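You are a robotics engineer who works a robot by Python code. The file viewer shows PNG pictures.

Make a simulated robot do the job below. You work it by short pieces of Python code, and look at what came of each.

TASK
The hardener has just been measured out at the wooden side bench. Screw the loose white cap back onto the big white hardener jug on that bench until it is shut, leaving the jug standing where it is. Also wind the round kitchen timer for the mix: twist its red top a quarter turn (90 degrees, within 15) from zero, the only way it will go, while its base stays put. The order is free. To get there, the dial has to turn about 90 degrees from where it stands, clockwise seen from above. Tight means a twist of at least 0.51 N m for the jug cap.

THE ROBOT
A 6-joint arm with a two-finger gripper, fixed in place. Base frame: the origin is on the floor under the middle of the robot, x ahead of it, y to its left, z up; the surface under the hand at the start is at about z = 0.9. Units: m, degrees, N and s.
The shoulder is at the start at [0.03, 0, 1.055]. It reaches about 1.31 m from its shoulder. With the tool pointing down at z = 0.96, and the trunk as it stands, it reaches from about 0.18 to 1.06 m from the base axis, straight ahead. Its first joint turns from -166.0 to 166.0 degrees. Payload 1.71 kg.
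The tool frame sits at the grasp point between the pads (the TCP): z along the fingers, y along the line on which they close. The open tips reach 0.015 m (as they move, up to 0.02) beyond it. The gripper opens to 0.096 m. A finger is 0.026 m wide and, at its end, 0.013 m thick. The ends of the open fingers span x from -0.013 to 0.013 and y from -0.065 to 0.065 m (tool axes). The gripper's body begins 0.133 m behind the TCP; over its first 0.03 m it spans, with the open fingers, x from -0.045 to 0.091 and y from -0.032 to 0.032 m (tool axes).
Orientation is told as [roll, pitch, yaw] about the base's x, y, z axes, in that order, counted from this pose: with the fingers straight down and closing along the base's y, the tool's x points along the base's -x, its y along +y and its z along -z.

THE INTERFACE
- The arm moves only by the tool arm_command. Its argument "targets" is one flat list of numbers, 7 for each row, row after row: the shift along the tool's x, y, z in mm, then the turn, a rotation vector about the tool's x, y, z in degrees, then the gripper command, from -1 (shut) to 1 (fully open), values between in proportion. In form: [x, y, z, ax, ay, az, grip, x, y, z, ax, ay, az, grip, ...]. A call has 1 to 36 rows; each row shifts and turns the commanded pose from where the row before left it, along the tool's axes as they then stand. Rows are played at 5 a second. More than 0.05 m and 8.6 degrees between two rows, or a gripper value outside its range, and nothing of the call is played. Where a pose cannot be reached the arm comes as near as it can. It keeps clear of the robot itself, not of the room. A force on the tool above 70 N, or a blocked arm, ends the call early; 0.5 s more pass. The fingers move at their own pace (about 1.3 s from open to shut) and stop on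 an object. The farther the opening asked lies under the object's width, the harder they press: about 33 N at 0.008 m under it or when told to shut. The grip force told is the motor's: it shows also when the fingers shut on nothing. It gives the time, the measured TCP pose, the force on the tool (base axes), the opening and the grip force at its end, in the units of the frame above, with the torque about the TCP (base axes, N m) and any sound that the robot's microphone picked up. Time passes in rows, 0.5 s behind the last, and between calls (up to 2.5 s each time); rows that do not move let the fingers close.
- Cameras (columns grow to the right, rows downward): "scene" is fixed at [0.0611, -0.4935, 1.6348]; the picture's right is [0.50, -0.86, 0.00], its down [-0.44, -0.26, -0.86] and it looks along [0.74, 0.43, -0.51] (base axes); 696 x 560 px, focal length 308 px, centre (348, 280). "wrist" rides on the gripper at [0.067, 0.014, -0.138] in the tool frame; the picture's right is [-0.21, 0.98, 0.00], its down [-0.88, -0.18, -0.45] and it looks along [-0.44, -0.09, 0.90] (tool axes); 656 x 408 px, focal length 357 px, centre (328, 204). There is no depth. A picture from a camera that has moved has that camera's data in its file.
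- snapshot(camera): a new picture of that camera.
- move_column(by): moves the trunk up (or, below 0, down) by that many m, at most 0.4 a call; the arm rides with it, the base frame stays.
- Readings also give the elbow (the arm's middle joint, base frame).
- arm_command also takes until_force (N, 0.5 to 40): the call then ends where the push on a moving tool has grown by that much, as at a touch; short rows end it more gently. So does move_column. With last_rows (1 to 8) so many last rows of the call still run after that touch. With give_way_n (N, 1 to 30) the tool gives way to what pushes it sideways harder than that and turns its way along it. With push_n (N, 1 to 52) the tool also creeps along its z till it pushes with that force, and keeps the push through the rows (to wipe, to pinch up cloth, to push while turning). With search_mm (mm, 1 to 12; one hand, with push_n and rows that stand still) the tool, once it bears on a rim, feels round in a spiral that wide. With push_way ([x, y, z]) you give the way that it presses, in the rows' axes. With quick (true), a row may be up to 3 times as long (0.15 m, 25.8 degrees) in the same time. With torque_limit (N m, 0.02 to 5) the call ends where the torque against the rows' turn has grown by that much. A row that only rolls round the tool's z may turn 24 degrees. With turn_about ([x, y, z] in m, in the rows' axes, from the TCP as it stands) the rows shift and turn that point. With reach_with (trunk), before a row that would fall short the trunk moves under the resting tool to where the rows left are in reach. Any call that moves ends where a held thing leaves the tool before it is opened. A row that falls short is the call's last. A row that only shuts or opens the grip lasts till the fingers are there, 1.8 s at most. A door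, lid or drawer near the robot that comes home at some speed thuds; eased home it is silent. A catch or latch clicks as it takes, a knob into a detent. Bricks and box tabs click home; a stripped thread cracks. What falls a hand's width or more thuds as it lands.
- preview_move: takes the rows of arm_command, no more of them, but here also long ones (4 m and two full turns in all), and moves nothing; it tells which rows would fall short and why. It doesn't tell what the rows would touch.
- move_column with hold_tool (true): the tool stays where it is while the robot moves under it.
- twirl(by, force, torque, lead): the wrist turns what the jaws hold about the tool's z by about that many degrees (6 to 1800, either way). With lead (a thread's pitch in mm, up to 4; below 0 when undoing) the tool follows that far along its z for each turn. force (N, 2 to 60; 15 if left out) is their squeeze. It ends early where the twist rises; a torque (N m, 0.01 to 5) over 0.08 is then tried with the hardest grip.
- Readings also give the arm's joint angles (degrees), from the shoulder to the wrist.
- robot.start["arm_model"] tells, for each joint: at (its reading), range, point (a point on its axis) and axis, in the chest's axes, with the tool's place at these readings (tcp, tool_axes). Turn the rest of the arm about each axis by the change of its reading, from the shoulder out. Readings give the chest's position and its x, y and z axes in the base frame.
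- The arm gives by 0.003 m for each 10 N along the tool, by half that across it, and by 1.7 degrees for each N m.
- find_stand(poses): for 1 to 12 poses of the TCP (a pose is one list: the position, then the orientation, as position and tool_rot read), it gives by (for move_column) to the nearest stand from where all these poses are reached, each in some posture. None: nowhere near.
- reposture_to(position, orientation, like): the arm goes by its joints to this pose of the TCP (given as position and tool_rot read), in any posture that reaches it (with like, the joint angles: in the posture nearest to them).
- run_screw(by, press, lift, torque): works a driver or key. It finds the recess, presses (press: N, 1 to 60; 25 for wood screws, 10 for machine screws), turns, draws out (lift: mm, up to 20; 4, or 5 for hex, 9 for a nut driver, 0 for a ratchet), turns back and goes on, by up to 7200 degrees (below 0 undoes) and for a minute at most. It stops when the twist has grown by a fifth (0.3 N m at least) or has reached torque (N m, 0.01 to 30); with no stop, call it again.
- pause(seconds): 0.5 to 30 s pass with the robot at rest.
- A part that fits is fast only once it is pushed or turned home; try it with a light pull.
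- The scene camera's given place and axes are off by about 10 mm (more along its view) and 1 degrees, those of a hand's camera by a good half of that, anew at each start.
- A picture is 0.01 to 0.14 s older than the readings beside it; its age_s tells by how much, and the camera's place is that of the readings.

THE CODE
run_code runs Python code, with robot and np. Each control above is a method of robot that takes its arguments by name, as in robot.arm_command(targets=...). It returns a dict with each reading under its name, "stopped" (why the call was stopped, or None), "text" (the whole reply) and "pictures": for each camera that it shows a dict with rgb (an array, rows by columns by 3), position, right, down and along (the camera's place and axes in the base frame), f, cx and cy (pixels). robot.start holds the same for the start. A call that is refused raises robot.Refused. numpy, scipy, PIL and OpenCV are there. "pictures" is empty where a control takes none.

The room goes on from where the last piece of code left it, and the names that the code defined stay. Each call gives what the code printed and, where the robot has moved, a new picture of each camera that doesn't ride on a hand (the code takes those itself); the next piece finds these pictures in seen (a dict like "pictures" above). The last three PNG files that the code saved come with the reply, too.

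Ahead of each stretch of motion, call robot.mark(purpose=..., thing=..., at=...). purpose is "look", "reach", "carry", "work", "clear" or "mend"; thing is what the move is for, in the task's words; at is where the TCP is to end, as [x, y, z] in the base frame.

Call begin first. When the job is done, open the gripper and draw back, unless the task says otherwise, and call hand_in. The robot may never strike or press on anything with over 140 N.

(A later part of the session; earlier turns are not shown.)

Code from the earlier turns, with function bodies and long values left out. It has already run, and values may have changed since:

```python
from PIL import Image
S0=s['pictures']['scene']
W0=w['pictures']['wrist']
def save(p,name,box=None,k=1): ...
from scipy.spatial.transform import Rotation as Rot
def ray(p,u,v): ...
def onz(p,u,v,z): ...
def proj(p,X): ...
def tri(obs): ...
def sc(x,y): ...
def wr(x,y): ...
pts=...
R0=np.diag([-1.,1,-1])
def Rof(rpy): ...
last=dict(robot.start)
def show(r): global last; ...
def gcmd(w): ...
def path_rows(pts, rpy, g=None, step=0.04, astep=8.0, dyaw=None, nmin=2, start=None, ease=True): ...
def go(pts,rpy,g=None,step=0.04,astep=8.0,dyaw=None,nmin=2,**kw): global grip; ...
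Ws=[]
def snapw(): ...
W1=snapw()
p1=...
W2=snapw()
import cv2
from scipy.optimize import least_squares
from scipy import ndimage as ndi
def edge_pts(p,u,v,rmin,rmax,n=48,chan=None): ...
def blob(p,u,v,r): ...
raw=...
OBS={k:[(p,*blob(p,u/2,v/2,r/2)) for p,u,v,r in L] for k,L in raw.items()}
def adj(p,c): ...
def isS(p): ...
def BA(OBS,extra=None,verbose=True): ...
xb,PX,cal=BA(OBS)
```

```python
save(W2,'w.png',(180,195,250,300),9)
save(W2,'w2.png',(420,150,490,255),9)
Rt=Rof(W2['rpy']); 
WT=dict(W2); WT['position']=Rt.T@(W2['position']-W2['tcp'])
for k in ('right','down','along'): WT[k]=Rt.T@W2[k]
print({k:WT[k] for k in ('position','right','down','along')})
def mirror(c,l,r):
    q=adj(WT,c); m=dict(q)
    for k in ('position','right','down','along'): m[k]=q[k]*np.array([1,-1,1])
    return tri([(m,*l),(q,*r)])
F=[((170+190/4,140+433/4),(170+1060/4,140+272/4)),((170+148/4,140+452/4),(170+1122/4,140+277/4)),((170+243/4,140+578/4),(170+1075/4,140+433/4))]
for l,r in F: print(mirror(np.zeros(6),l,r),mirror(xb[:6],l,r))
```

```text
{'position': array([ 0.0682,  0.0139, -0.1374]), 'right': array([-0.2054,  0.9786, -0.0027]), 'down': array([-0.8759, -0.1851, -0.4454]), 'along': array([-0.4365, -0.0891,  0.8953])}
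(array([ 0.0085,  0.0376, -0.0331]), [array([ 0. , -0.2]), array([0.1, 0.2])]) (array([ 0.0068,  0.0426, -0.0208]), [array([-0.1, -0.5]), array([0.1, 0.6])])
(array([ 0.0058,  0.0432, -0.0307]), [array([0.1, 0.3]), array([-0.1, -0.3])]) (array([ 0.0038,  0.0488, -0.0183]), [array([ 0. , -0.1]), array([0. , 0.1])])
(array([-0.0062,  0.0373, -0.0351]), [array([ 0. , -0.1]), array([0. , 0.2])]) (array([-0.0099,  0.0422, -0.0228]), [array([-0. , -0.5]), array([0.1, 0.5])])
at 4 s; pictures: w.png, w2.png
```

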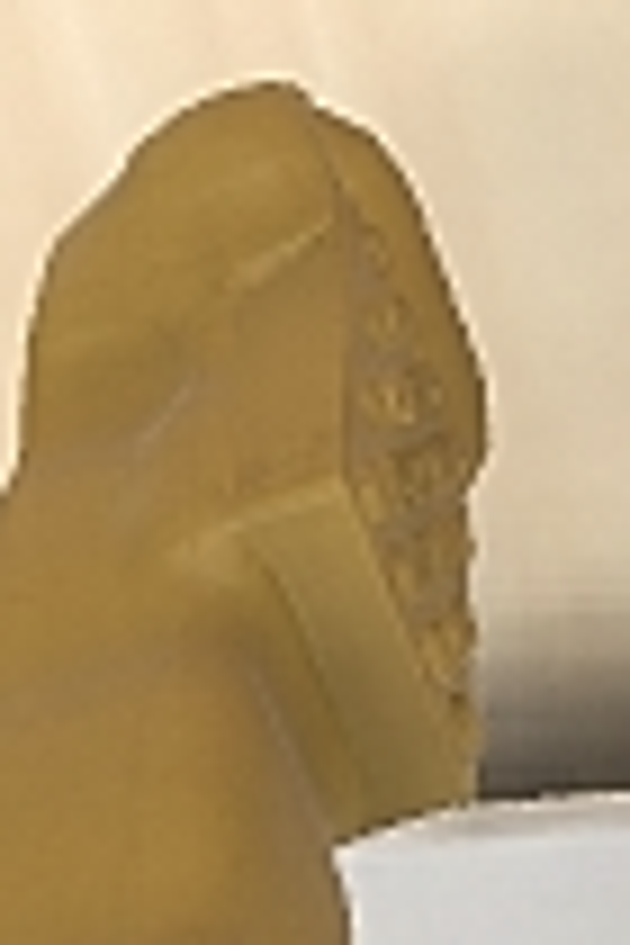

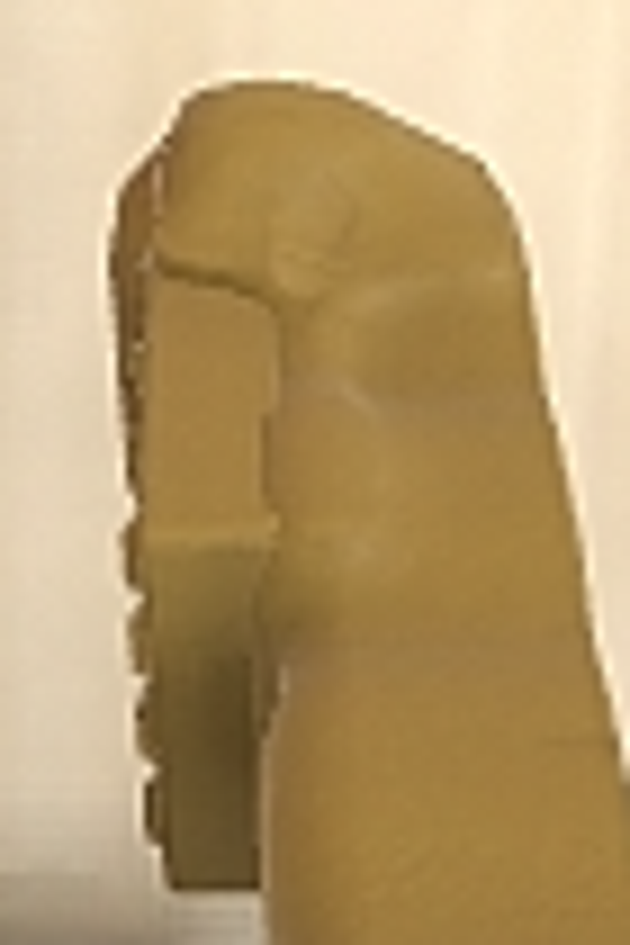

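```python
Rt=Rof(W0['rpy']); 
WT=dict(W0); WT['position']=Rt.T@(W0['position']-W0['tcp'])
for k in ('right','down','along'): WT[k]=Rt.T@W0[k]
print({k:WT[k] for k in ('position','right','down','along')})
def tcp_of(p):
    M=np.array([p['right'],p['down'],p['along']]).T; Mt=np.array([WT['right'],WT['down'],WT['along']]).T
    R=Rot.from_matrix(M@Mt.T).as_matrix()
    return np.array(p['position'])-R@WT['position'], Rot.from_matrix(R@R0).as_euler('xyz',degrees=True)
for p in Ws: print(tcp_of(p))
beads={'blue':(W2,14),'gold':(W2,20),'teal':(W2,16),'blue2':(W2,12),'b3':(W2,18),'p3':(W2,18),'y3':(W2,15),'p4':(W1,8.5),'b5':(W1,7),'p5':(W1,8.5),'t6':(W1,8),'b6':(W1,6.5)}
BR={}
for k,(p,r) in beads.items():
    d=PX[k]-p['position']; z=d@p['along']; c=z/np.linalg.norm(d); BR[k]=r/2*z/p['f']*np.sqrt(c)
print(BR)
def extra(x,X):
    zs=np.array([X[k][2]-BR[k] for k in BR]); 
    out=[(zs-zs.mean())/0.0007]
    ms=[mirror(x[:6],l,r) for l,r in F]
    out+= [np.ravel(m[1])/0.4 for m in ms]
    out.append([(ms[0][0][0]+ms[2][0][0])/0.003])
    return np.concatenate(out)
xb,PX,cal=BA(OBS,extra)
print('table',np.mean([PX[k][2]-BR[k] for k in BR]))
for l,r in F: print(mirror(xb[:6],l,r))
# red outline
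E=[(W0,edge_pts(W0,387,92.5,17,29,chan=[-.5,1,.5])),(W1,edge_pts(W1,350,133,32,43,chan=[-.5,1,.5])),(W2,edge_pts(W2,333,167,48,60,chan=[-.5,1,.5])),(S0,edge_pts(S0,373,410.5,8,15,chan=[-.5,1,.5]))]
def rad(q,e,c,z): return np.array([np.linalg.norm(onz(q,u,v,z)[:2]-c) for u,v in e])
def f(x):
    return np.concatenate([np.minimum(np.minimum(rad(cal(p),e,x[:2],x[2])-x[3],rad(cal(p),e,x[:2],x[4])-x[5]),1)*(1000 if not isS(p) else 300) for p,e in E])
s=least_squares(f,[0.525,-0.29,0.945,0.031,0.955,0.028],loss='soft_l1',f_scale=0.3,x_scale=0.001);print(s.x,np.std(s.fun))
TC=s.x[:2];TR=s.x[3]
def zat(q,u,v,c,R):
    o,d=ray(q,u,v); a=d[:2]@d[:2]; b=2*(o[:2]-c)@d[:2]; cc=(o[:2]-c)@(o[:2]-c)-R*R
    t=(-b-np.sqrt(b*b-4*a*cc))/2/a; return o+t*d
for y in (98,160,210): print(zat(cal(W2),265+480/7,85+y/7,TC,TR))
for y in (735,612,548): print(zat(cal(S0),350+350/15,385+y/15,TC,TR))
for z in (0.95,0.955,0.96,0.965):print(z,[onz(cal(W2),265+a/7,85+b/7,z)[:2]-TC for a,b in [(480,630)]],onz(cal(S0),350+348/15,385+350/15,z)[:2]-TC)
```

```text
{'position': array([ 0.0673,  0.0152, -0.1377]), 'right': array([-0.2057,  0.9787, -0.0006]), 'down': array([-0.8753, -0.1843, -0.447 ]), 'along': array([-0.4375, -0.0913,  0.8945])}
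(array([ 0.5018, -0.3667,  1.3203]), array([-0.1,  0.2,  0. ]))
(array([ 0.5196, -0.3101,  1.1006]), array([-0.1805, -0.1817, 15.0744]))
(array([ 0.5284, -0.2922,  1.0009]), array([ 0.2356,  0.372 , 50.0161]))
{'blue': np.float64(0.0048416574862799365), 'gold': np.float64(0.006102437160113569), 'teal': np.float64(0.0047871441130284895), 'blue2': np.float64(0.0038375471090522457), 'b3': np.float64(0.004819812820063835), 'p3': np.float64(0.00497363532490606), 'y3': np.float64(0.003982298718671864), 'p4': np.float64(0.003383457303915869), 'b5': np.float64(0.002637991541199088), 'p5': np.float64(0.0028654504542953256), 't6': np.float64(0.004159960846643453), 'b6': np.float64(0.0034842205612971144)}
blue [ 0.5978 -0.3414  0.9013] [ 0.1 -0.1 -0.  -0.1 -0.1  0.1  0.1 -0. ]
gold [ 0.4988 -0.3215  0.9025] [ 0.  -0.  -0.1  0.1  0.1 -0.   0.  -0.1]
teal [ 0.6749 -0.4563  0.901 ] [ 0.  -0.1 -0.1  0.  -0.2 -0. ]
blue2 [ 0.715  -0.444   0.9006] [ 0.1  0.1  0.  -0.   0.1  0.1]
T [ 0.5731 -0.1544  0.9198] [-0.   0.   0.   0.1 -0.   0.4]
b3 [ 0.4754 -0.3571  0.9014] [ 0.1  0.1 -0.  -0.1 -0.   0. ]
p3 [ 0.4868 -0.3588  0.9015] [ 0.1  0.1 -0.   0.2  0.1 -0.1]
y3 [ 0.5137 -0.4     0.9005] [ 0.  -0.1  0.  -0.1 -0.1  0.1]
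b4 [ 0.4319 -0.3539  0.9013] [ 0.  -0.1 -0.   0. ]
p4 [ 0.4995 -0.5012  0.9001] [-0.1  0.1  0.1 -0.1]
b5 [ 0.4757 -0.5068  0.8995] [-0.3  0.1  0.1 -0. ]
p5 [ 0.4512 -0.5763  0.8997] [-0.3 -0.   0.1  0. ]
t6 [ 0.7133 -0.5735  0.9007] [ 0.  -0.1 -0.   0. ]
b6 [ 0.7467 -0.5821  0.9001] [ 0.  0.  0. -0.]
cap [ 0.7065 -0.0435  0.9153] [ 0.  -0.  -0.  -0.   0.  -0.1]
wrist [-0.0006 -0.0043 -0.003   0.0013 -0.0026 -0.0017] [0.0007 0.003  0.0048 0.0028 0.004  0.0056] 
scene [ 0.0001  0.003   0.0126  0.003  -0.0033 -0.0003] [0.0055 0.0069 0.0042 0.007  0.0064 0.0056]
[[-0.0001 -0.     -0.0001  0.0003 -0.0008 -0.0006]
 [ 0.0002 -0.0001  0.0007 -0.0001  0.0022  0.0005]
 [-0.      0.     -0.0003 -0.0001 -0.0004  0.    ]]
table 0.8965840412210712
(array([ 0.008 ,  0.0408, -0.0255]), [array([-0.1, -0.5]), array([0.1, 0.5])])
(array([ 0.0051,  0.0468, -0.023 ]), [array([-0. , -0.1]), array([0., 0.])])
(array([-0.008 ,  0.0405, -0.0275]), [array([-0.1, -0.5]), array([0.1, 0.4])])
[ 0.5245 -0.2914  0.9519  0.0305  0.9576  0.0288] 0.19620379038030064
[ 0.5002 -0.3098  0.9044]
[ 0.5004 -0.3102  0.9333]
[ 0.5006 -0.3104  0.9522]
[ 0.4989 -0.308   0.9029]
[ 0.4982 -0.3068  0.9361]
[ 0.4978 -0.3062  0.9528]
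0.95 [array([0.003 , 0.0025])] [0.0079 0.0026]
0.955 [array([0.0015, 0.0012])] [0.0044 0.0011]
0.96 [array([ 0., -0.])] [ 0.001  -0.0004]
0.965 [array([-0.0015, -0.0013])] [-0.0024 -0.0018]
at 4 s; pictures: none, as the robot has not moved
```

```python
robot.mark(purpose='reach',thing='kitchen timer',at=[0.5245,-0.2914,0.956])
cmd={'position':[0.529,-0.290,1.0],'tool_rot':[0,0,50]}
pv=robot.preview_move(targets=[0,0,0,0,0,0,1]); print(pv['text'])
p,e=tcp_of(W2); last=dict(last); last['position']=p; last['tool_rot']=e
go([[0.5245,-0.2914,0.975],[0.5245,-0.2914,0.956]],[0,0,50],step=0.018)
W3=snapw(); save(W3,'w.png',None,2); print(tcp_of(W3))
```

```text
every row is in reach
{'stopped': None, 'time_s': 5.3, 'position': [0.5236, -0.2898, 0.9567], 'tool_rot': [0.1, -0.2, 50.0], 'wrist_force': [-0.3, 0.3, -0.2], 'moment': [0.02, -0.02, 0.01], 'gripper_width': 0.0963, 'finger_force': 0.0, 'joint angles': [31.5, 14.7, 0.0, 134.1, 0.6, 89.3, -81.5]}
(array([ 0.5243, -0.2907,  0.957 ]), array([ 0.0528, -0.0069, 49.9598]))
at 5 s; pictures: scene, w.png
```

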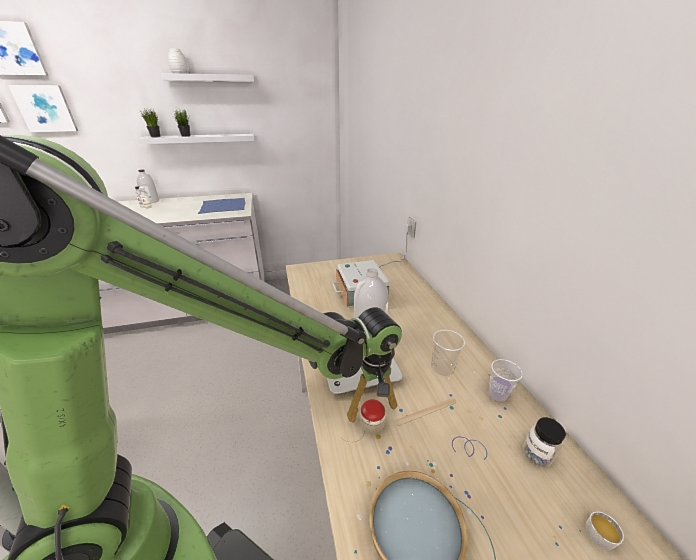

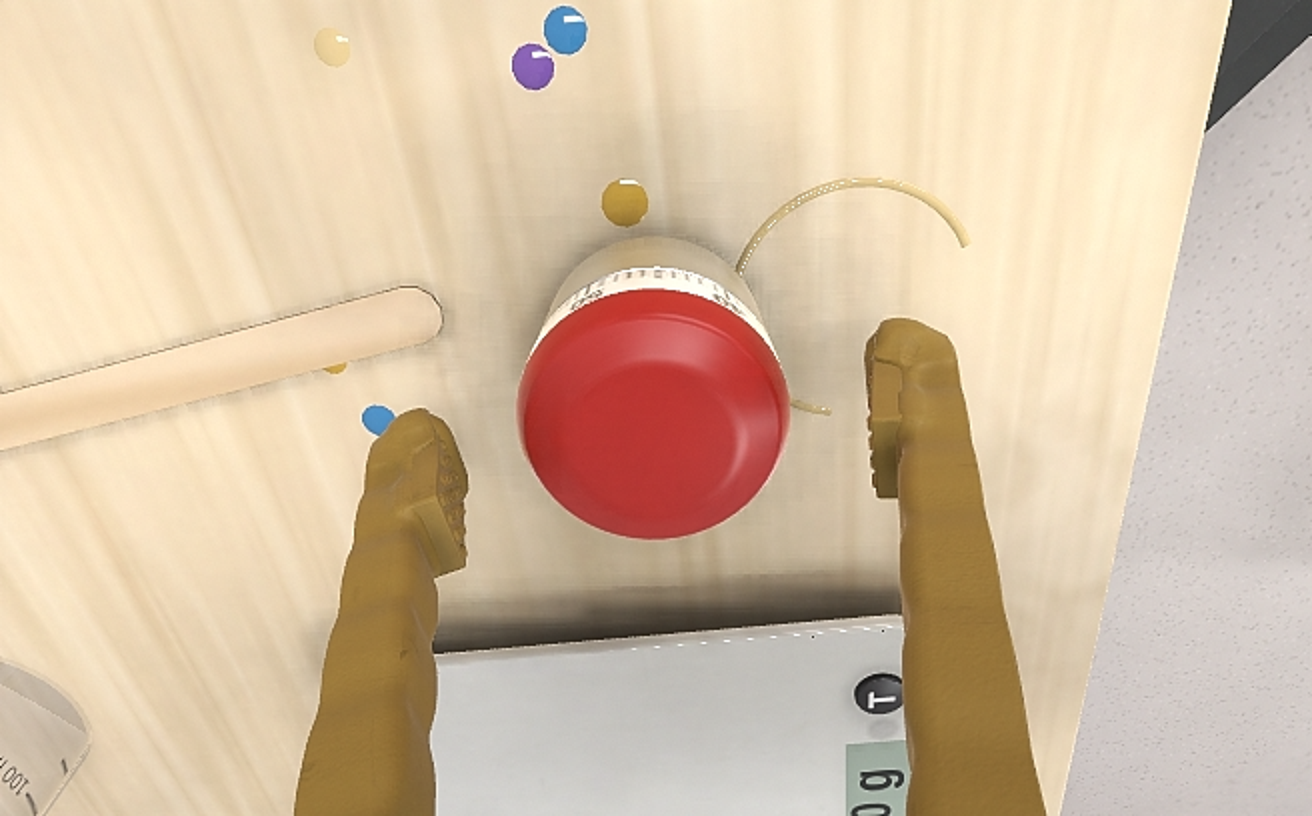

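```python
def unwrap(q,c,R,a0,a1,z0,z1,k=8):
    an=np.radians(np.linspace(a0,a1,int(np.radians(a1-a0)*R*1000*k))); zs=np.linspace(z1,z0,int((z1-z0)*1000*k))
    A,Z=np.meshgrid(an,zs); X=np.stack([c[0]+R*np.cos(A),c[1]+R*np.sin(A),Z],-1)
    uv=proj(q,X).astype('float32')-0.5
    return cv2.remap(np.asarray(q['rgb']).astype('uint8'),uv[...,0],uv[...,1],cv2.INTER_CUBIC)
U3=unwrap(cal(W3),TC,TR,-230,-60,0.895,0.965); US=unwrap(cal(S0),TC,TR,-230,-60,0.895,0.965)
Image.fromarray(np.hstack([U3,US])).save('u.png')
grip=gcmd(0.052)
r=show(robot.arm_command(targets=[0,0,0,0,0,0,grip]))
W4=snapw(); save(W4,'w.png',None,2); print(tcp_of(W4))
```

```text
{'stopped': None, 'time_s': 6.4, 'position': [0.526, -0.2898, 0.9578], 'tool_rot': [0.1, -0.1, 50.0], 'wrist_force': [0.6, -0.3, 1.1], 'moment': [0.0, -0.04, 0.01], 'gripper_width': 0.0614, 'finger_force': 28.5, 'joint angles': [31.4, 14.7, 0.0, 133.9, 0.5, 89.3, -81.4]}
(array([ 0.5251, -0.2906,  0.9578]), array([ 0.0726,  0.1454, 50.0068]))
at 6 s; pictures: scene, u.png, w.png
```

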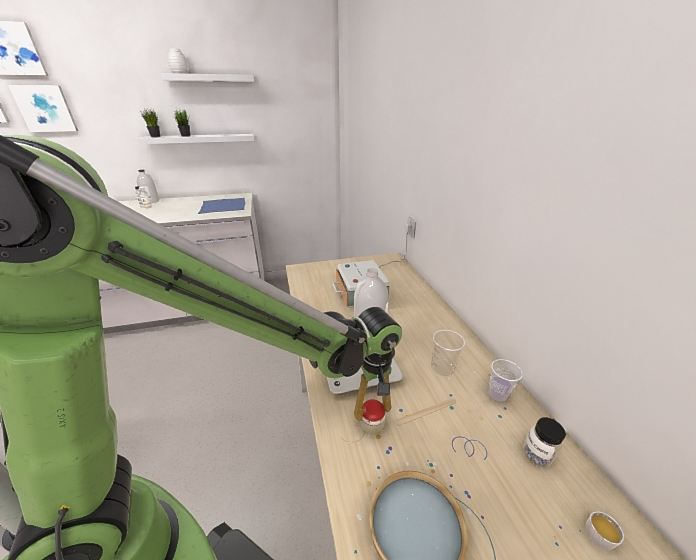

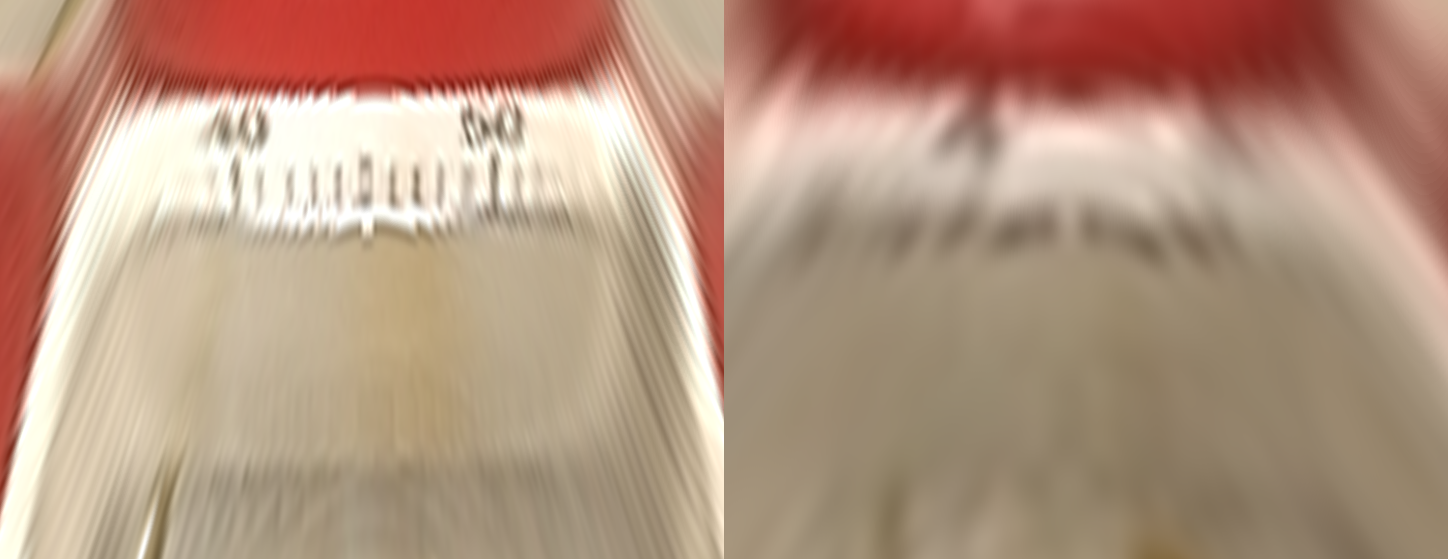

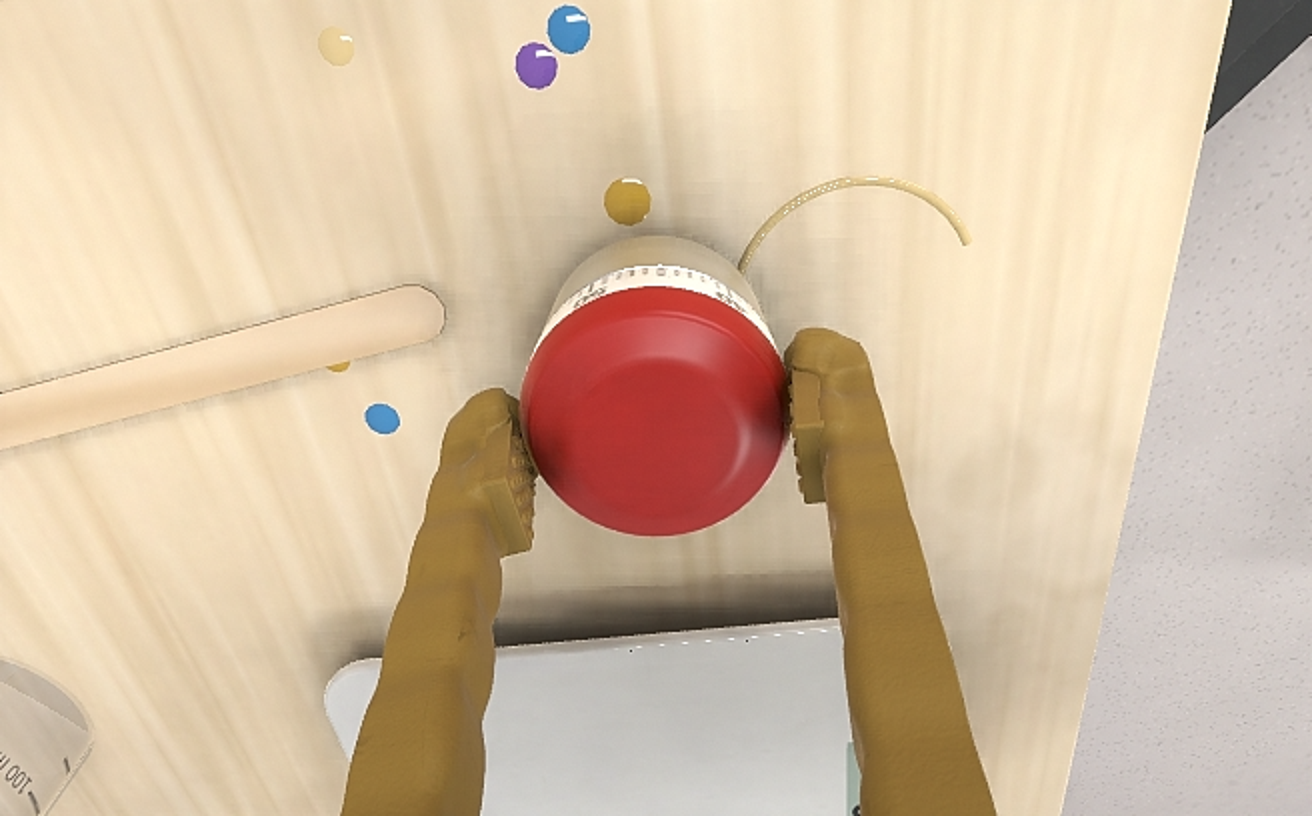

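```python
robot.mark(purpose='work',thing='kitchen timer',at=[0.5245,-0.2914,0.956])
rows=[[0,0,0,0,0,0,grip]]*3+[[0,0,0,0,0,a,grip] for a in [6,10,12,12,12,12,12,10,6]]
r=show(robot.arm_command(targets=[float(x) for x in np.ravel(rows)],push_n=14,torque_limit=0.6)); print(r['text'])
W5=snapw(); save(W5,'w.png',None,2); print(tcp_of(W5))
S5=robot.snapshot(camera='scene')['pictures']['scene']; save(S5,'s.png',(345,380,405,445),12)
U5=unwrap(cal(W5),TC,TR,-320,-150,0.895,0.965)
Image.fromarray(np.vstack([U3,U5])).save('u.png')
```

```text
{'stopped': None, 'time_s': 9.3, 'position': [0.5253, -0.2921, 0.9574], 'tool_rot': [-0.1, 0.0, -42.0], 'wrist_force': [-2.2, -3.9, 14.3], 'moment': [0.08, -0.11, 0.0], 'gripper_width': 0.0614, 'finger_force': 27.7, 'joint angles': [31.5, 14.7, 0.0, 134.0, 0.4, 89.2, 10.5]}
time_s: 9.3
position: [0.5253, -0.2921, 0.9574]
tool_rot: [-0.1, 0.0, -42.0]
wrist_force: [-2.2, -3.9, 14.3]
moment: [0.08, -0.11, 0.0]
gripper_width: 0.0614
finger_force: 27.7
joint angles: [31.5, 14.7, 0.0, 134.0, 0.4, 89.2, 10.5]
elbow: [0.1359, -0.0665, 1.5379]
joints allow a turn about the tool's z of: [160.0, -180.0]
trunk travel left (down, up): [-0.222, 0.168]
chest position: [0.0155, -0.0001, 1.0537]
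chest axes: [[0.9999, 0.0, -0.0151], [0.0, 1.0, 0.0], [0.0151, 0.0, 0.9999]]
(array([ 0.5233, -0.292 ,  0.9564]), array([ -0.0799,   0.0384, -42.0253]))
at 9 s; pictures: scene, w.png, s.png, u.png
```

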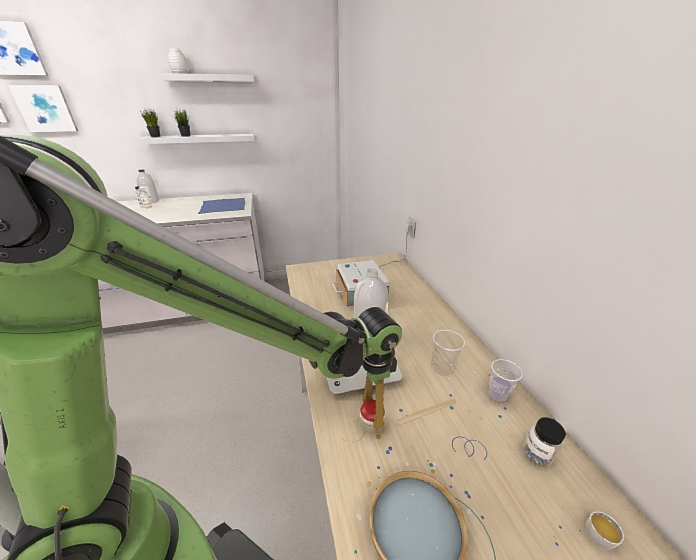

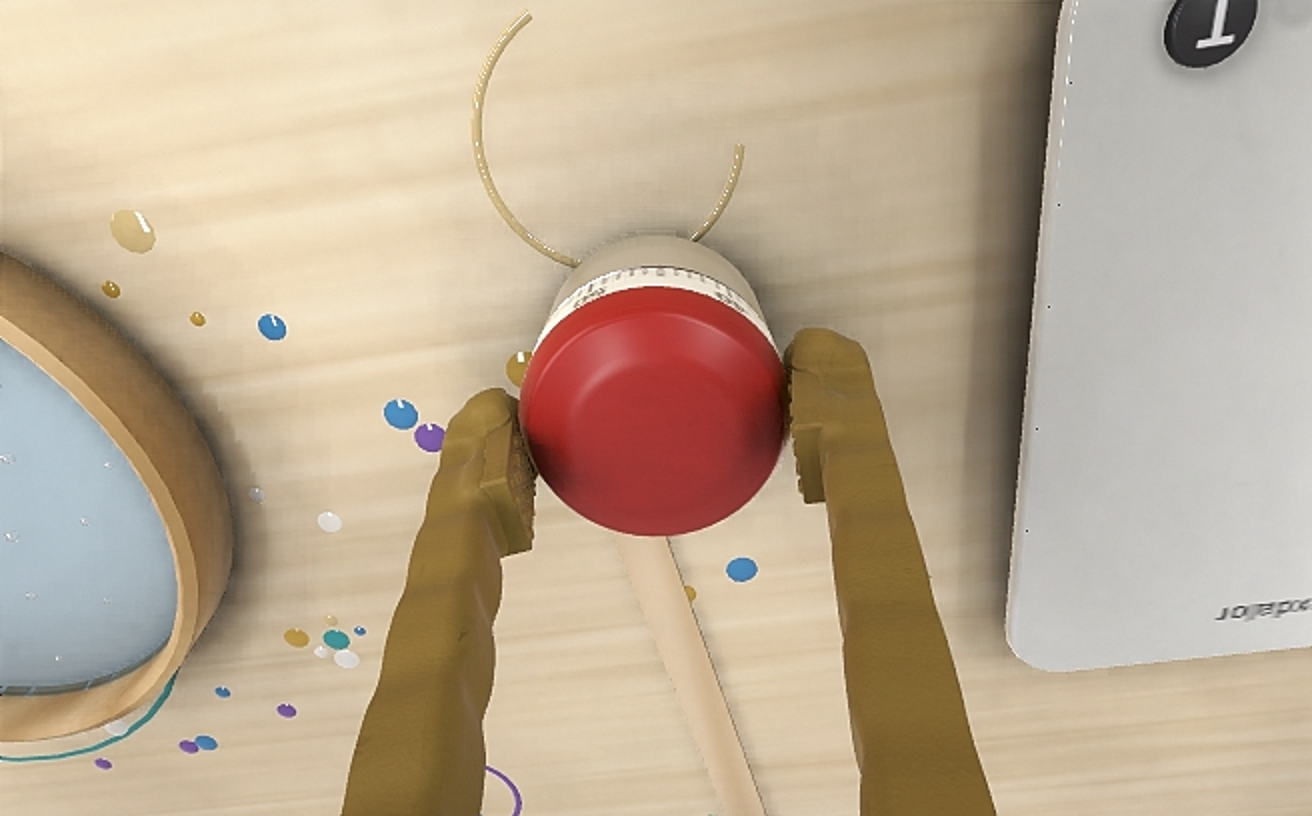

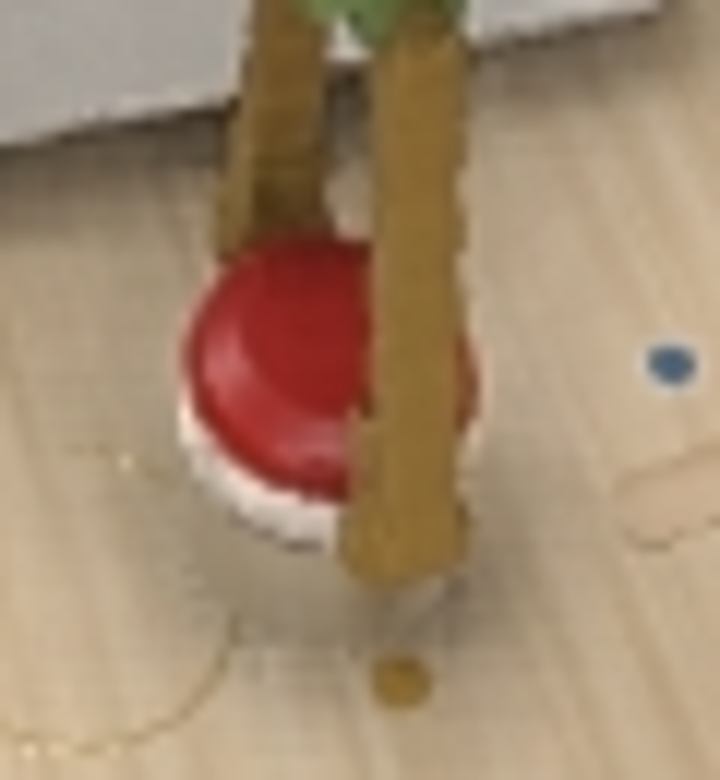

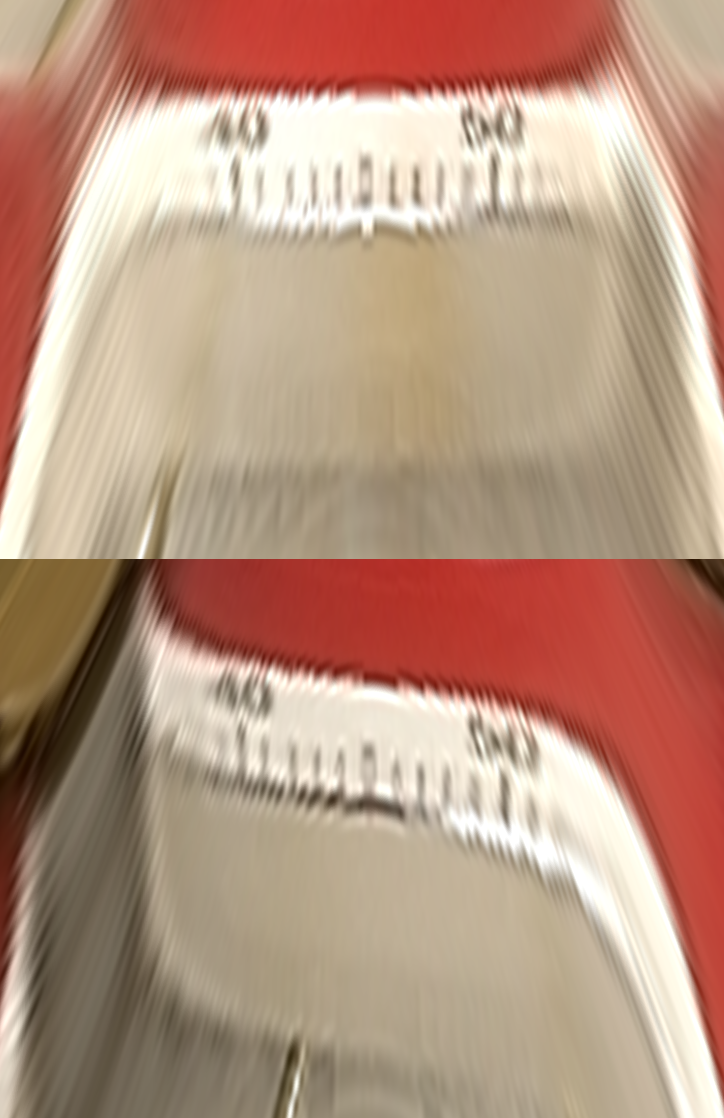

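```python
for k,L in {'gold':[(W3,625,202,24)],'b3':[(W3,565,30,23),(W5,400,414,16)],'p3':[(W3,533,66,22)],'y3':[(W3,332,46,19)],'blue':[(W5,742,569,13)],'b4':[(W5,272,326,14)],'p4':[(W5,287,710,8)],'b5':[(W5,222,691,6.5)],'p5':[(W5,103,763,7)]}.items():
    OBS[k]+=[(p,*blob(p,u/2,v/2,r/2)) for p,u,v,r in L]
xb,PX,cal=BA(OBS,extra)
ZT=np.mean([PX[k][2]-BR[k] for k in BR]);print('table',ZT)
for l,r in F: print(mirror(xb[:6],l,r))
a=onz(cal(W1),500+30/7,240+385/7,0.919); b=onz(cal(W1),500+380/7,240+185/7,0.919)
d=(b-a)/np.linalg.norm(b-a); print(a,b,d,np.degrees(np.arctan2(d[1],d[0])),'dist',np.cross(d,PX['cap']-a)[2])
EC=[(W0,edge_pts(W0,550.5,170,8,17,chan=[-.3,-.3,-1])),(W1,edge_pts(W1,549,292.5,10,23,chan=[-.3,-.3,-1]))]
def fitc(E,x0,fs=0.3):
    def f(x): return np.concatenate([(rad(cal(p),e,x[:2],x[2])-x[3])*(1000 if not isS(p) else 300) for p,e in E])
    s=least_squares(f,x0,loss='cauchy',f_scale=fs,x_scale=0.001);print(s.x,np.median(abs(s.fun)));return s.x
cx=fitc(EC,[0.7065,-0.0435,0.915,0.02])
print('mouth',tri([(cal(S0),*sc(462,153)[1:]),(cal(W0),480+521/5,130+1138/5)]))
```

```text
blue [ 0.5969 -0.3419  0.9005] [ 0.1 -0.2  0.  -0.1 -0.  -0.1  0.1 -0.   0.2  0.1]
gold [ 0.4978 -0.322   0.9017] [ 0.1 -0.  -0.1  0.   0.1  0.  -0.  -0.1 -0.  -0. ]
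teal [ 0.6746 -0.4571  0.9002] [ 0.1 -0.1 -0.1 -0.  -0.2 -0.1]
blue2 [ 0.7148 -0.4447  0.8998] [ 0.1  0.1  0.  -0.   0.1  0.1]
T [ 0.5716 -0.1551  0.9204] [-0.  -0.  -0.   0.1 -0.   0.2]
b3 [ 0.4744 -0.3578  0.9001] [ 0.   0.1 -0.  -0.1 -0.   0.1 -0.   0.  -0.1  0. ]
p3 [ 0.4858 -0.3595  0.9006] [ 0.1  0.1 -0.1  0.2  0.1 -0.   0.  -0.1]
y3 [ 0.5128 -0.4007  0.8997] [ 0.  -0.1 -0.  -0.1 -0.1  0.1  0.  -0. ]
b4 [ 0.4309 -0.3546  0.8994] [-0.1  0.  -0.1  0.3 -0.1 -0.2]
p4 [ 0.4986 -0.5021  0.8993] [-0.1  0.1  0.1 -0.1  0.1  0. ]
b5 [ 0.4746 -0.5076  0.899 ] [-0.3  0.   0.1 -0.1  0.1  0. ]
p5 [ 0.4501 -0.5776  0.8987] [-0.3 -0.1  0.2 -0.   0.   0.1]
t6 [ 0.7132 -0.5748  0.8999] [-0. -0.  0.  0.]
b6 [ 0.7468 -0.5835  0.8993] [-0.   0.1  0.  -0. ]
cap [ 0.7053 -0.0438  0.9151] [ 0.  -0.  -0.  -0.   0.  -0.1]
wrist [-0.0006 -0.006  -0.004  -0.0006 -0.0018 -0.0027] [0.0006 0.0029 0.0057 0.0018 0.0033 0.0054] 
scene [-0.0006  0.0036  0.0104  0.0032 -0.0029 -0.001 ] [0.0054 0.0072 0.0044 0.0067 0.0063 0.0052]
[[-0.0002 -0.     -0.0001  0.0004 -0.0026 -0.0006]
 [ 0.     -0.0001  0.0012  0.0001  0.0008  0.0007]
 [ 0.      0.0001  0.     -0.0002 -0.      0.0004]
 [ 0.     -0.0001 -0.      0.0002  0.      0.0001]
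 [-0.     -0.     -0.     -0.      0.     -0.    ]
 [ 0.0001  0.0001 -0.0002 -0.0005  0.0004 -0.0006]]
table 0.8957454416209166
(array([ 0.0079,  0.0419, -0.0227]), [array([-0.1, -0.6]), array([0.2, 0.6])])
(array([ 0.0049,  0.0481, -0.0202]), [array([-0. , -0.2]), array([0.1, 0.1])])
(array([-0.0086,  0.0416, -0.0247]), [array([-0.1, -0.6]), array([0.2, 0.6])])
[ 0.7091 -0.0971  0.919 ] [ 0.6662 -0.0538  0.919 ] [-0.704   0.7102  0.    ] 134.75213380978707 dist -0.03489073184880013
[ 0.7056 -0.0438  0.9152  0.0204] 0.1682500944603059
mouth (array([ 0.8461, -0.1203,  1.1495]), [array([-0.1, -0.1]), array([-0.2, -0.1])])
at 9 s; pictures: none, as the robot has not moved
```

```python
def sync():
    global last
    q=robot.snapshot(camera='wrist')['pictures']['wrist']; p,e=tcp_of(q); last=dict(last); last['position']=p; last['tool_rot']=e; return q
robot.mark(purpose='clear',thing='kitchen timer',at=[0.5245,-0.2914,1.0])
grip=gcmd(0.078)
r=show(robot.arm_command(targets=[0,0,-3,0,0,0,grip, 0,0,0,0,0,0,grip]))
W6=sync(); print(last['position'])
robot.mark(purpose='reach',thing='white cap',at=[0.7056,-0.0438,0.918])
go([[0.5245,-0.2914,1.08],[0.53,-0.28,1.06],[0.7056,-0.0438,1.04],[0.7056,-0.0438,0.965]],[0,0,45],g=gcmd(0.07),step=0.048,astep=8.4)
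W7=snapw(); save(W7,'w.png',None,2); print(tcp_of(W7))
S7=robot.snapshot(camera='scene')['pictures']['scene']; save(S7,'s.png',(350,385,400,445),15)
save(W6,'w0.png',(200,90,470,300),4)
```

```text
{'stopped': None, 'time_s': 10.1, 'position': [0.5237, -0.2899, 0.9561], 'tool_rot': [-0.1, 0.1, -42.0], 'wrist_force': [-0.4, 0.3, 0.3], 'moment': [-0.01, 0.0, -0.01], 'gripper_width': 0.0777, 'finger_force': 0.1, 'joint angles': [31.3, 14.7, 0.0, 134.2, 0.4, 89.2, 10.7]}
[ 0.5255 -0.2903  0.9553]
{'stopped': None, 'time_s': 13.2, 'position': [0.7052, -0.0433, 0.9673], 'tool_rot': [0.0, -0.3, 44.7], 'wrist_force': [0.2, 0.0, -0.9], 'moment': [-0.01, 0.01, 0.03], 'gripper_width': 0.0696, 'finger_force': 0.1, 'joint angles': [3.9, 22.9, 0.0, 128.1, 0.4, 89.0, -48.7]}
(array([ 0.7045, -0.0456,  0.9667]), array([ 0.0572, -0.1626, 44.642 ]))
at 13 s; pictures: scene, w.png, s.png, w0.png
```

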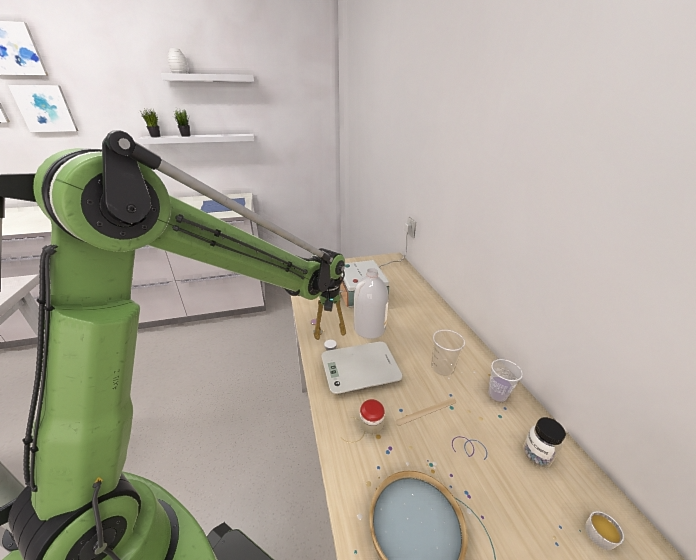

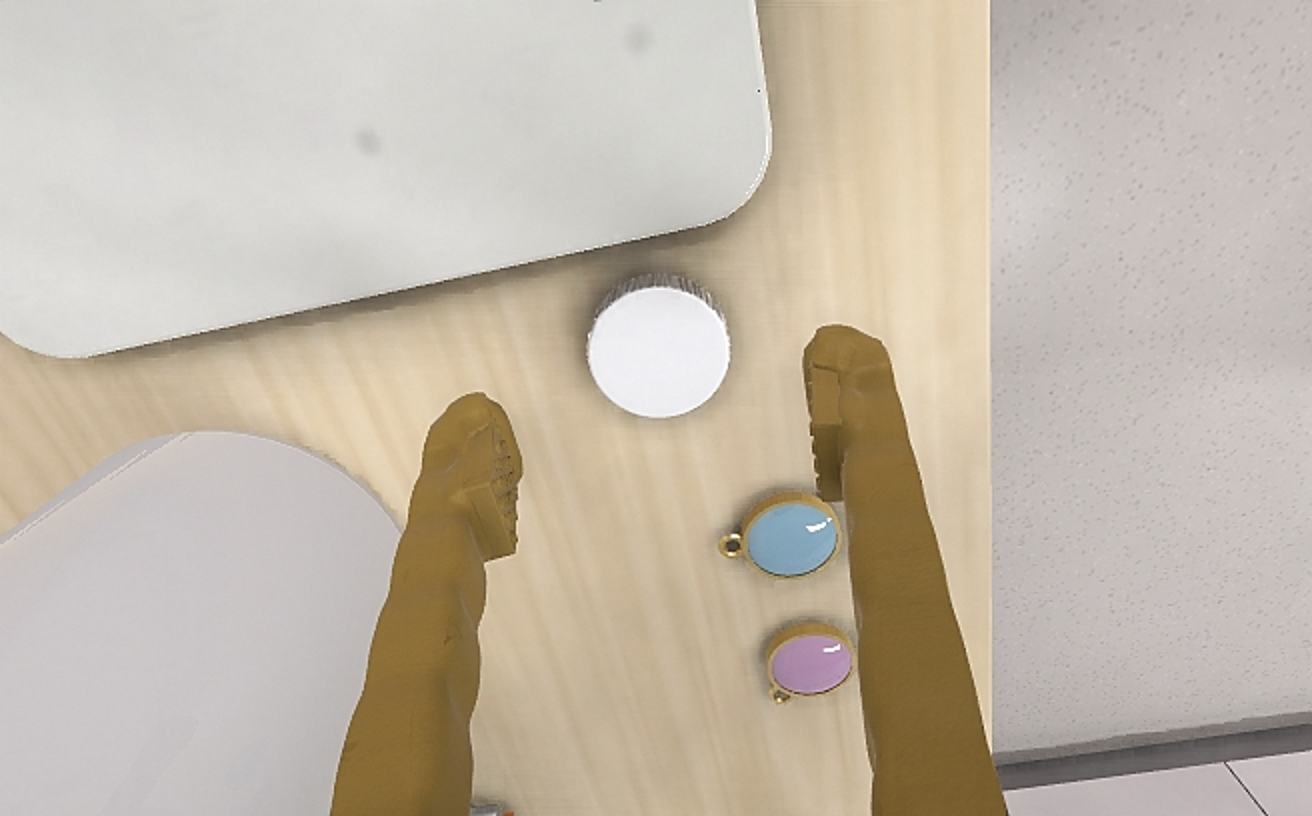

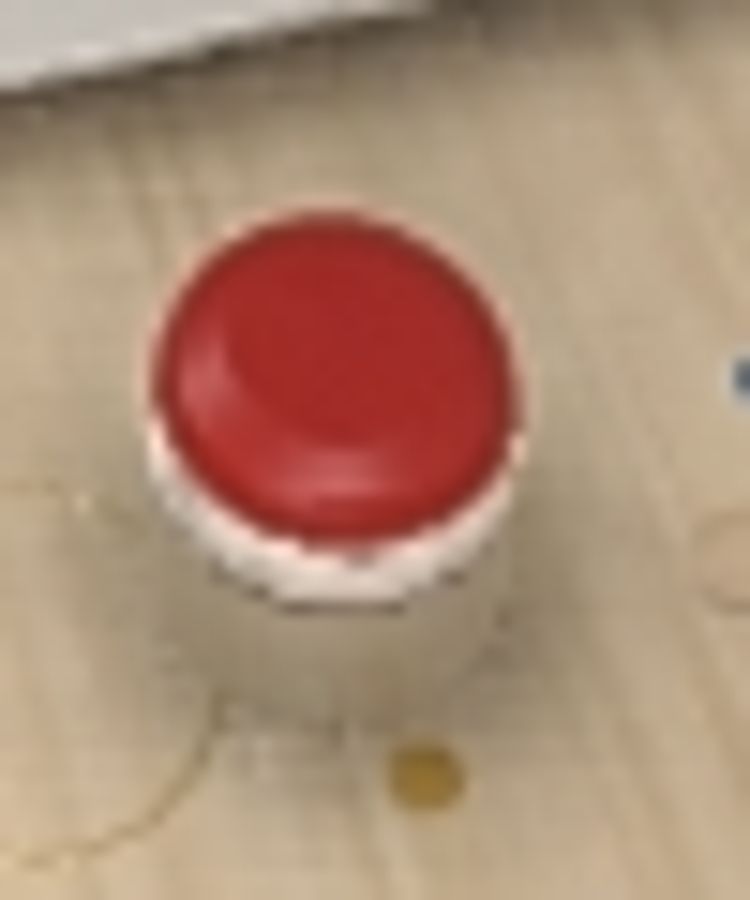

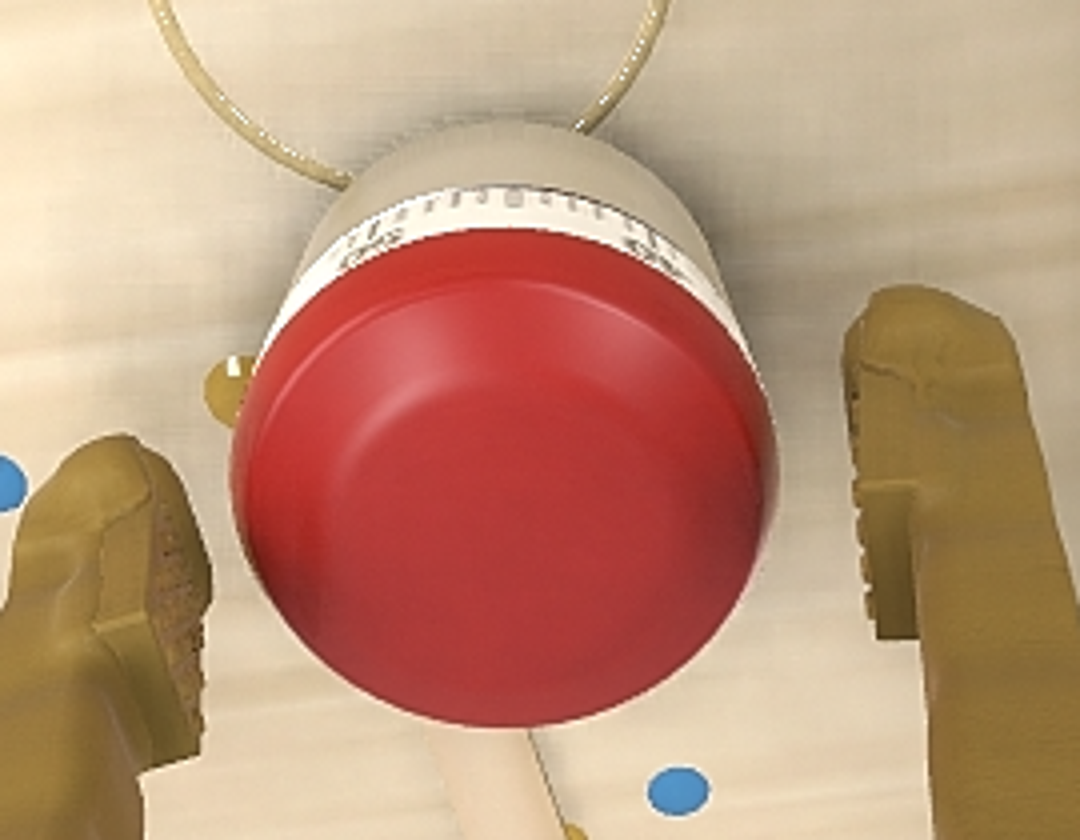

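```python
e7=edge_pts(W7,329.5,176,28,40,chan=[-.3,-.3,-1])
cx=fitc(EC+[(W7,e7)],cx)
# true image of the centre in each view
def ctr_px(p,e,z,c0):
    q=cal(p); s=least_squares(lambda x:(rad(q,e,x[:2],z)-x[2])*1000,[c0[0],c0[1],c0[3]],loss='cauchy',f_scale=0.3,x_scale=.001)
    print(s.x); return (p,*proj(q,[s.x[0],s.x[1],z]))
OBS['cap']=[ctr_px(p,e,cx[2],cx) for p,e in EC+[(W7,e7)]]+[OBS['cap'][-1]]
OBS['spot1']=[(W0,480+70/5,130+235/5),(W2,698/2,784/2),(W7,368/2,141/2)]
OBS['spot2']=[(W0,480+216/5,130+48/5),(W1,500+195/7,240+40/7),(W2,850/2,761/2),(W7,638/2,37/2)]
OBS['gemb']=[(W0,*blob(W0,480+575/5,130+250/5,9)),(W1,*blob(W1,500+692/7,240+516/7,11)),(W7,*blob(W7,792/2,538/2,20))]
OBS['gemp']=[(W0,*blob(W0,480+692/5,130+337/5,9)),(W1,*blob(W1,500+825/7,240+700/7,10.5)),(W7,*blob(W7,811/2,663/2,17))]
xb,PX,cal=BA(OBS,extra)
ZT=np.mean([PX[k][2]-BR[k] for k in BR]);print('table',ZT)
cx=fitc(EC+[(W7,e7)],cx)
save(W7,'w.png',(280,125,380,220),9)
save(S7,'s.png',(305,290,360,360),14)
p7,e7_=tcp_of(W7)
for sgn in (-1,1): print((proj(cal(S0),p7+Rof(e7_)@np.array([0,sgn*0.044,0.018]))-[305,290])*14)
```

```text
[ 0.7059 -0.0436  0.9148  0.0204] 0.15709043600171252
[ 0.7059 -0.0437  0.0204]
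[ 0.7059 -0.0435  0.0204]
[ 0.7059 -0.0435  0.0203]
blue [ 0.597  -0.3419  0.9006] [ 0.1 -0.2  0.  -0.1 -0.  -0.1  0.1 -0.   0.2  0.1]
gold [ 0.4978 -0.322   0.9017] [ 0.1 -0.  -0.1  0.   0.1  0.  -0.  -0.1 -0.  -0. ]
teal [ 0.6746 -0.4571  0.9002] [ 0.1 -0.1 -0.1 -0.  -0.2 -0.1]
blue2 [ 0.7148 -0.4448  0.8998] [ 0.1  0.1  0.  -0.   0.1  0.1]
T [ 0.5717 -0.1551  0.9206] [-0.  -0.  -0.   0.1 -0.   0.2]
b3 [ 0.4743 -0.3578  0.9001] [ 0.   0.1 -0.  -0.1 -0.   0.1  0.   0.  -0.1  0.1]
p3 [ 0.4858 -0.3595  0.9007] [ 0.1  0.1 -0.1  0.2  0.1 -0.1  0.  -0. ]
y3 [ 0.5128 -0.4007  0.8998] [ 0.  -0.1 -0.  -0.1 -0.1  0.1  0.  -0. ]
b4 [ 0.4308 -0.3546  0.8995] [-0.1  0.  -0.1  0.3 -0.1 -0.1]
p4 [ 0.4985 -0.5021  0.8993] [-0.1  0.1  0.1 -0.1  0.1  0. ]
b5 [ 0.4746 -0.5076  0.899 ] [-0.3  0.   0.1 -0.1  0.1 -0. ]
p5 [ 0.4501 -0.5776  0.8986] [-0.3 -0.1  0.2 -0.   0.   0.1]
t6 [ 0.7132 -0.5749  0.8999] [-0.  -0.1 -0.   0. ]
b6 [ 0.7467 -0.5835  0.8993] [-0.   0.1  0.  -0. ]
cap [ 0.7058 -0.0436  0.915 ] [ 0.1 -0.1 -0.  -0.1 -0.   0.   0.  -0.1]
spot1 [ 0.6955 -0.1354  0.9197] [ 0.  -0.   0.1 -0.1 -0.1  0. ]
spot2 [ 0.6404 -0.0919  0.9205] [-0.1 -0.3  0.1 -0.2 -0.2  0.2 -0.   0. ]
gemb [0.7391 0.0306 0.911 ] [-0.1  0.6 -0.   0.   0.2 -0.1]
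gemp [0.7806 0.072  0.9109] [ 0.1  0.1 -0.1  0.1  0.1 -0.1]
wrist [-0.0007 -0.0059 -0.0042 -0.0005 -0.0014 -0.0025] [0.0004 0.0029 0.0057 0.0015 0.0018 0.0016] 
scene [-0.0006  0.0039  0.0101  0.0037 -0.0028 -0.0005] [0.005  0.0072 0.0043 0.0065 0.0047 0.004 ]
[[-0.0002 -0.     -0.0001  0.0003 -0.0029 -0.0004]
 [ 0.0001 -0.0001  0.0012  0.      0.0006  0.0009]
 [ 0.      0.0001 -0.     -0.0003 -0.      0.0006]
 [ 0.     -0.0001 -0.      0.0002  0.      0.0001]
 [ 0.     -0.      0.      0.     -0.     -0.    ]
 [ 0.0001  0.0001 -0.0002 -0.0005  0.0004 -0.0005]
 [-0.     -0.      0.      0.0003  0.0002 -0.0007]]
table 0.8957590406244265
[ 0.7058 -0.0437  0.9151  0.0204] 0.1512479502342734
[534.993  619.4248]
[167.5432 680.7553]
at 13 s; pictures: w.png, s.png
```

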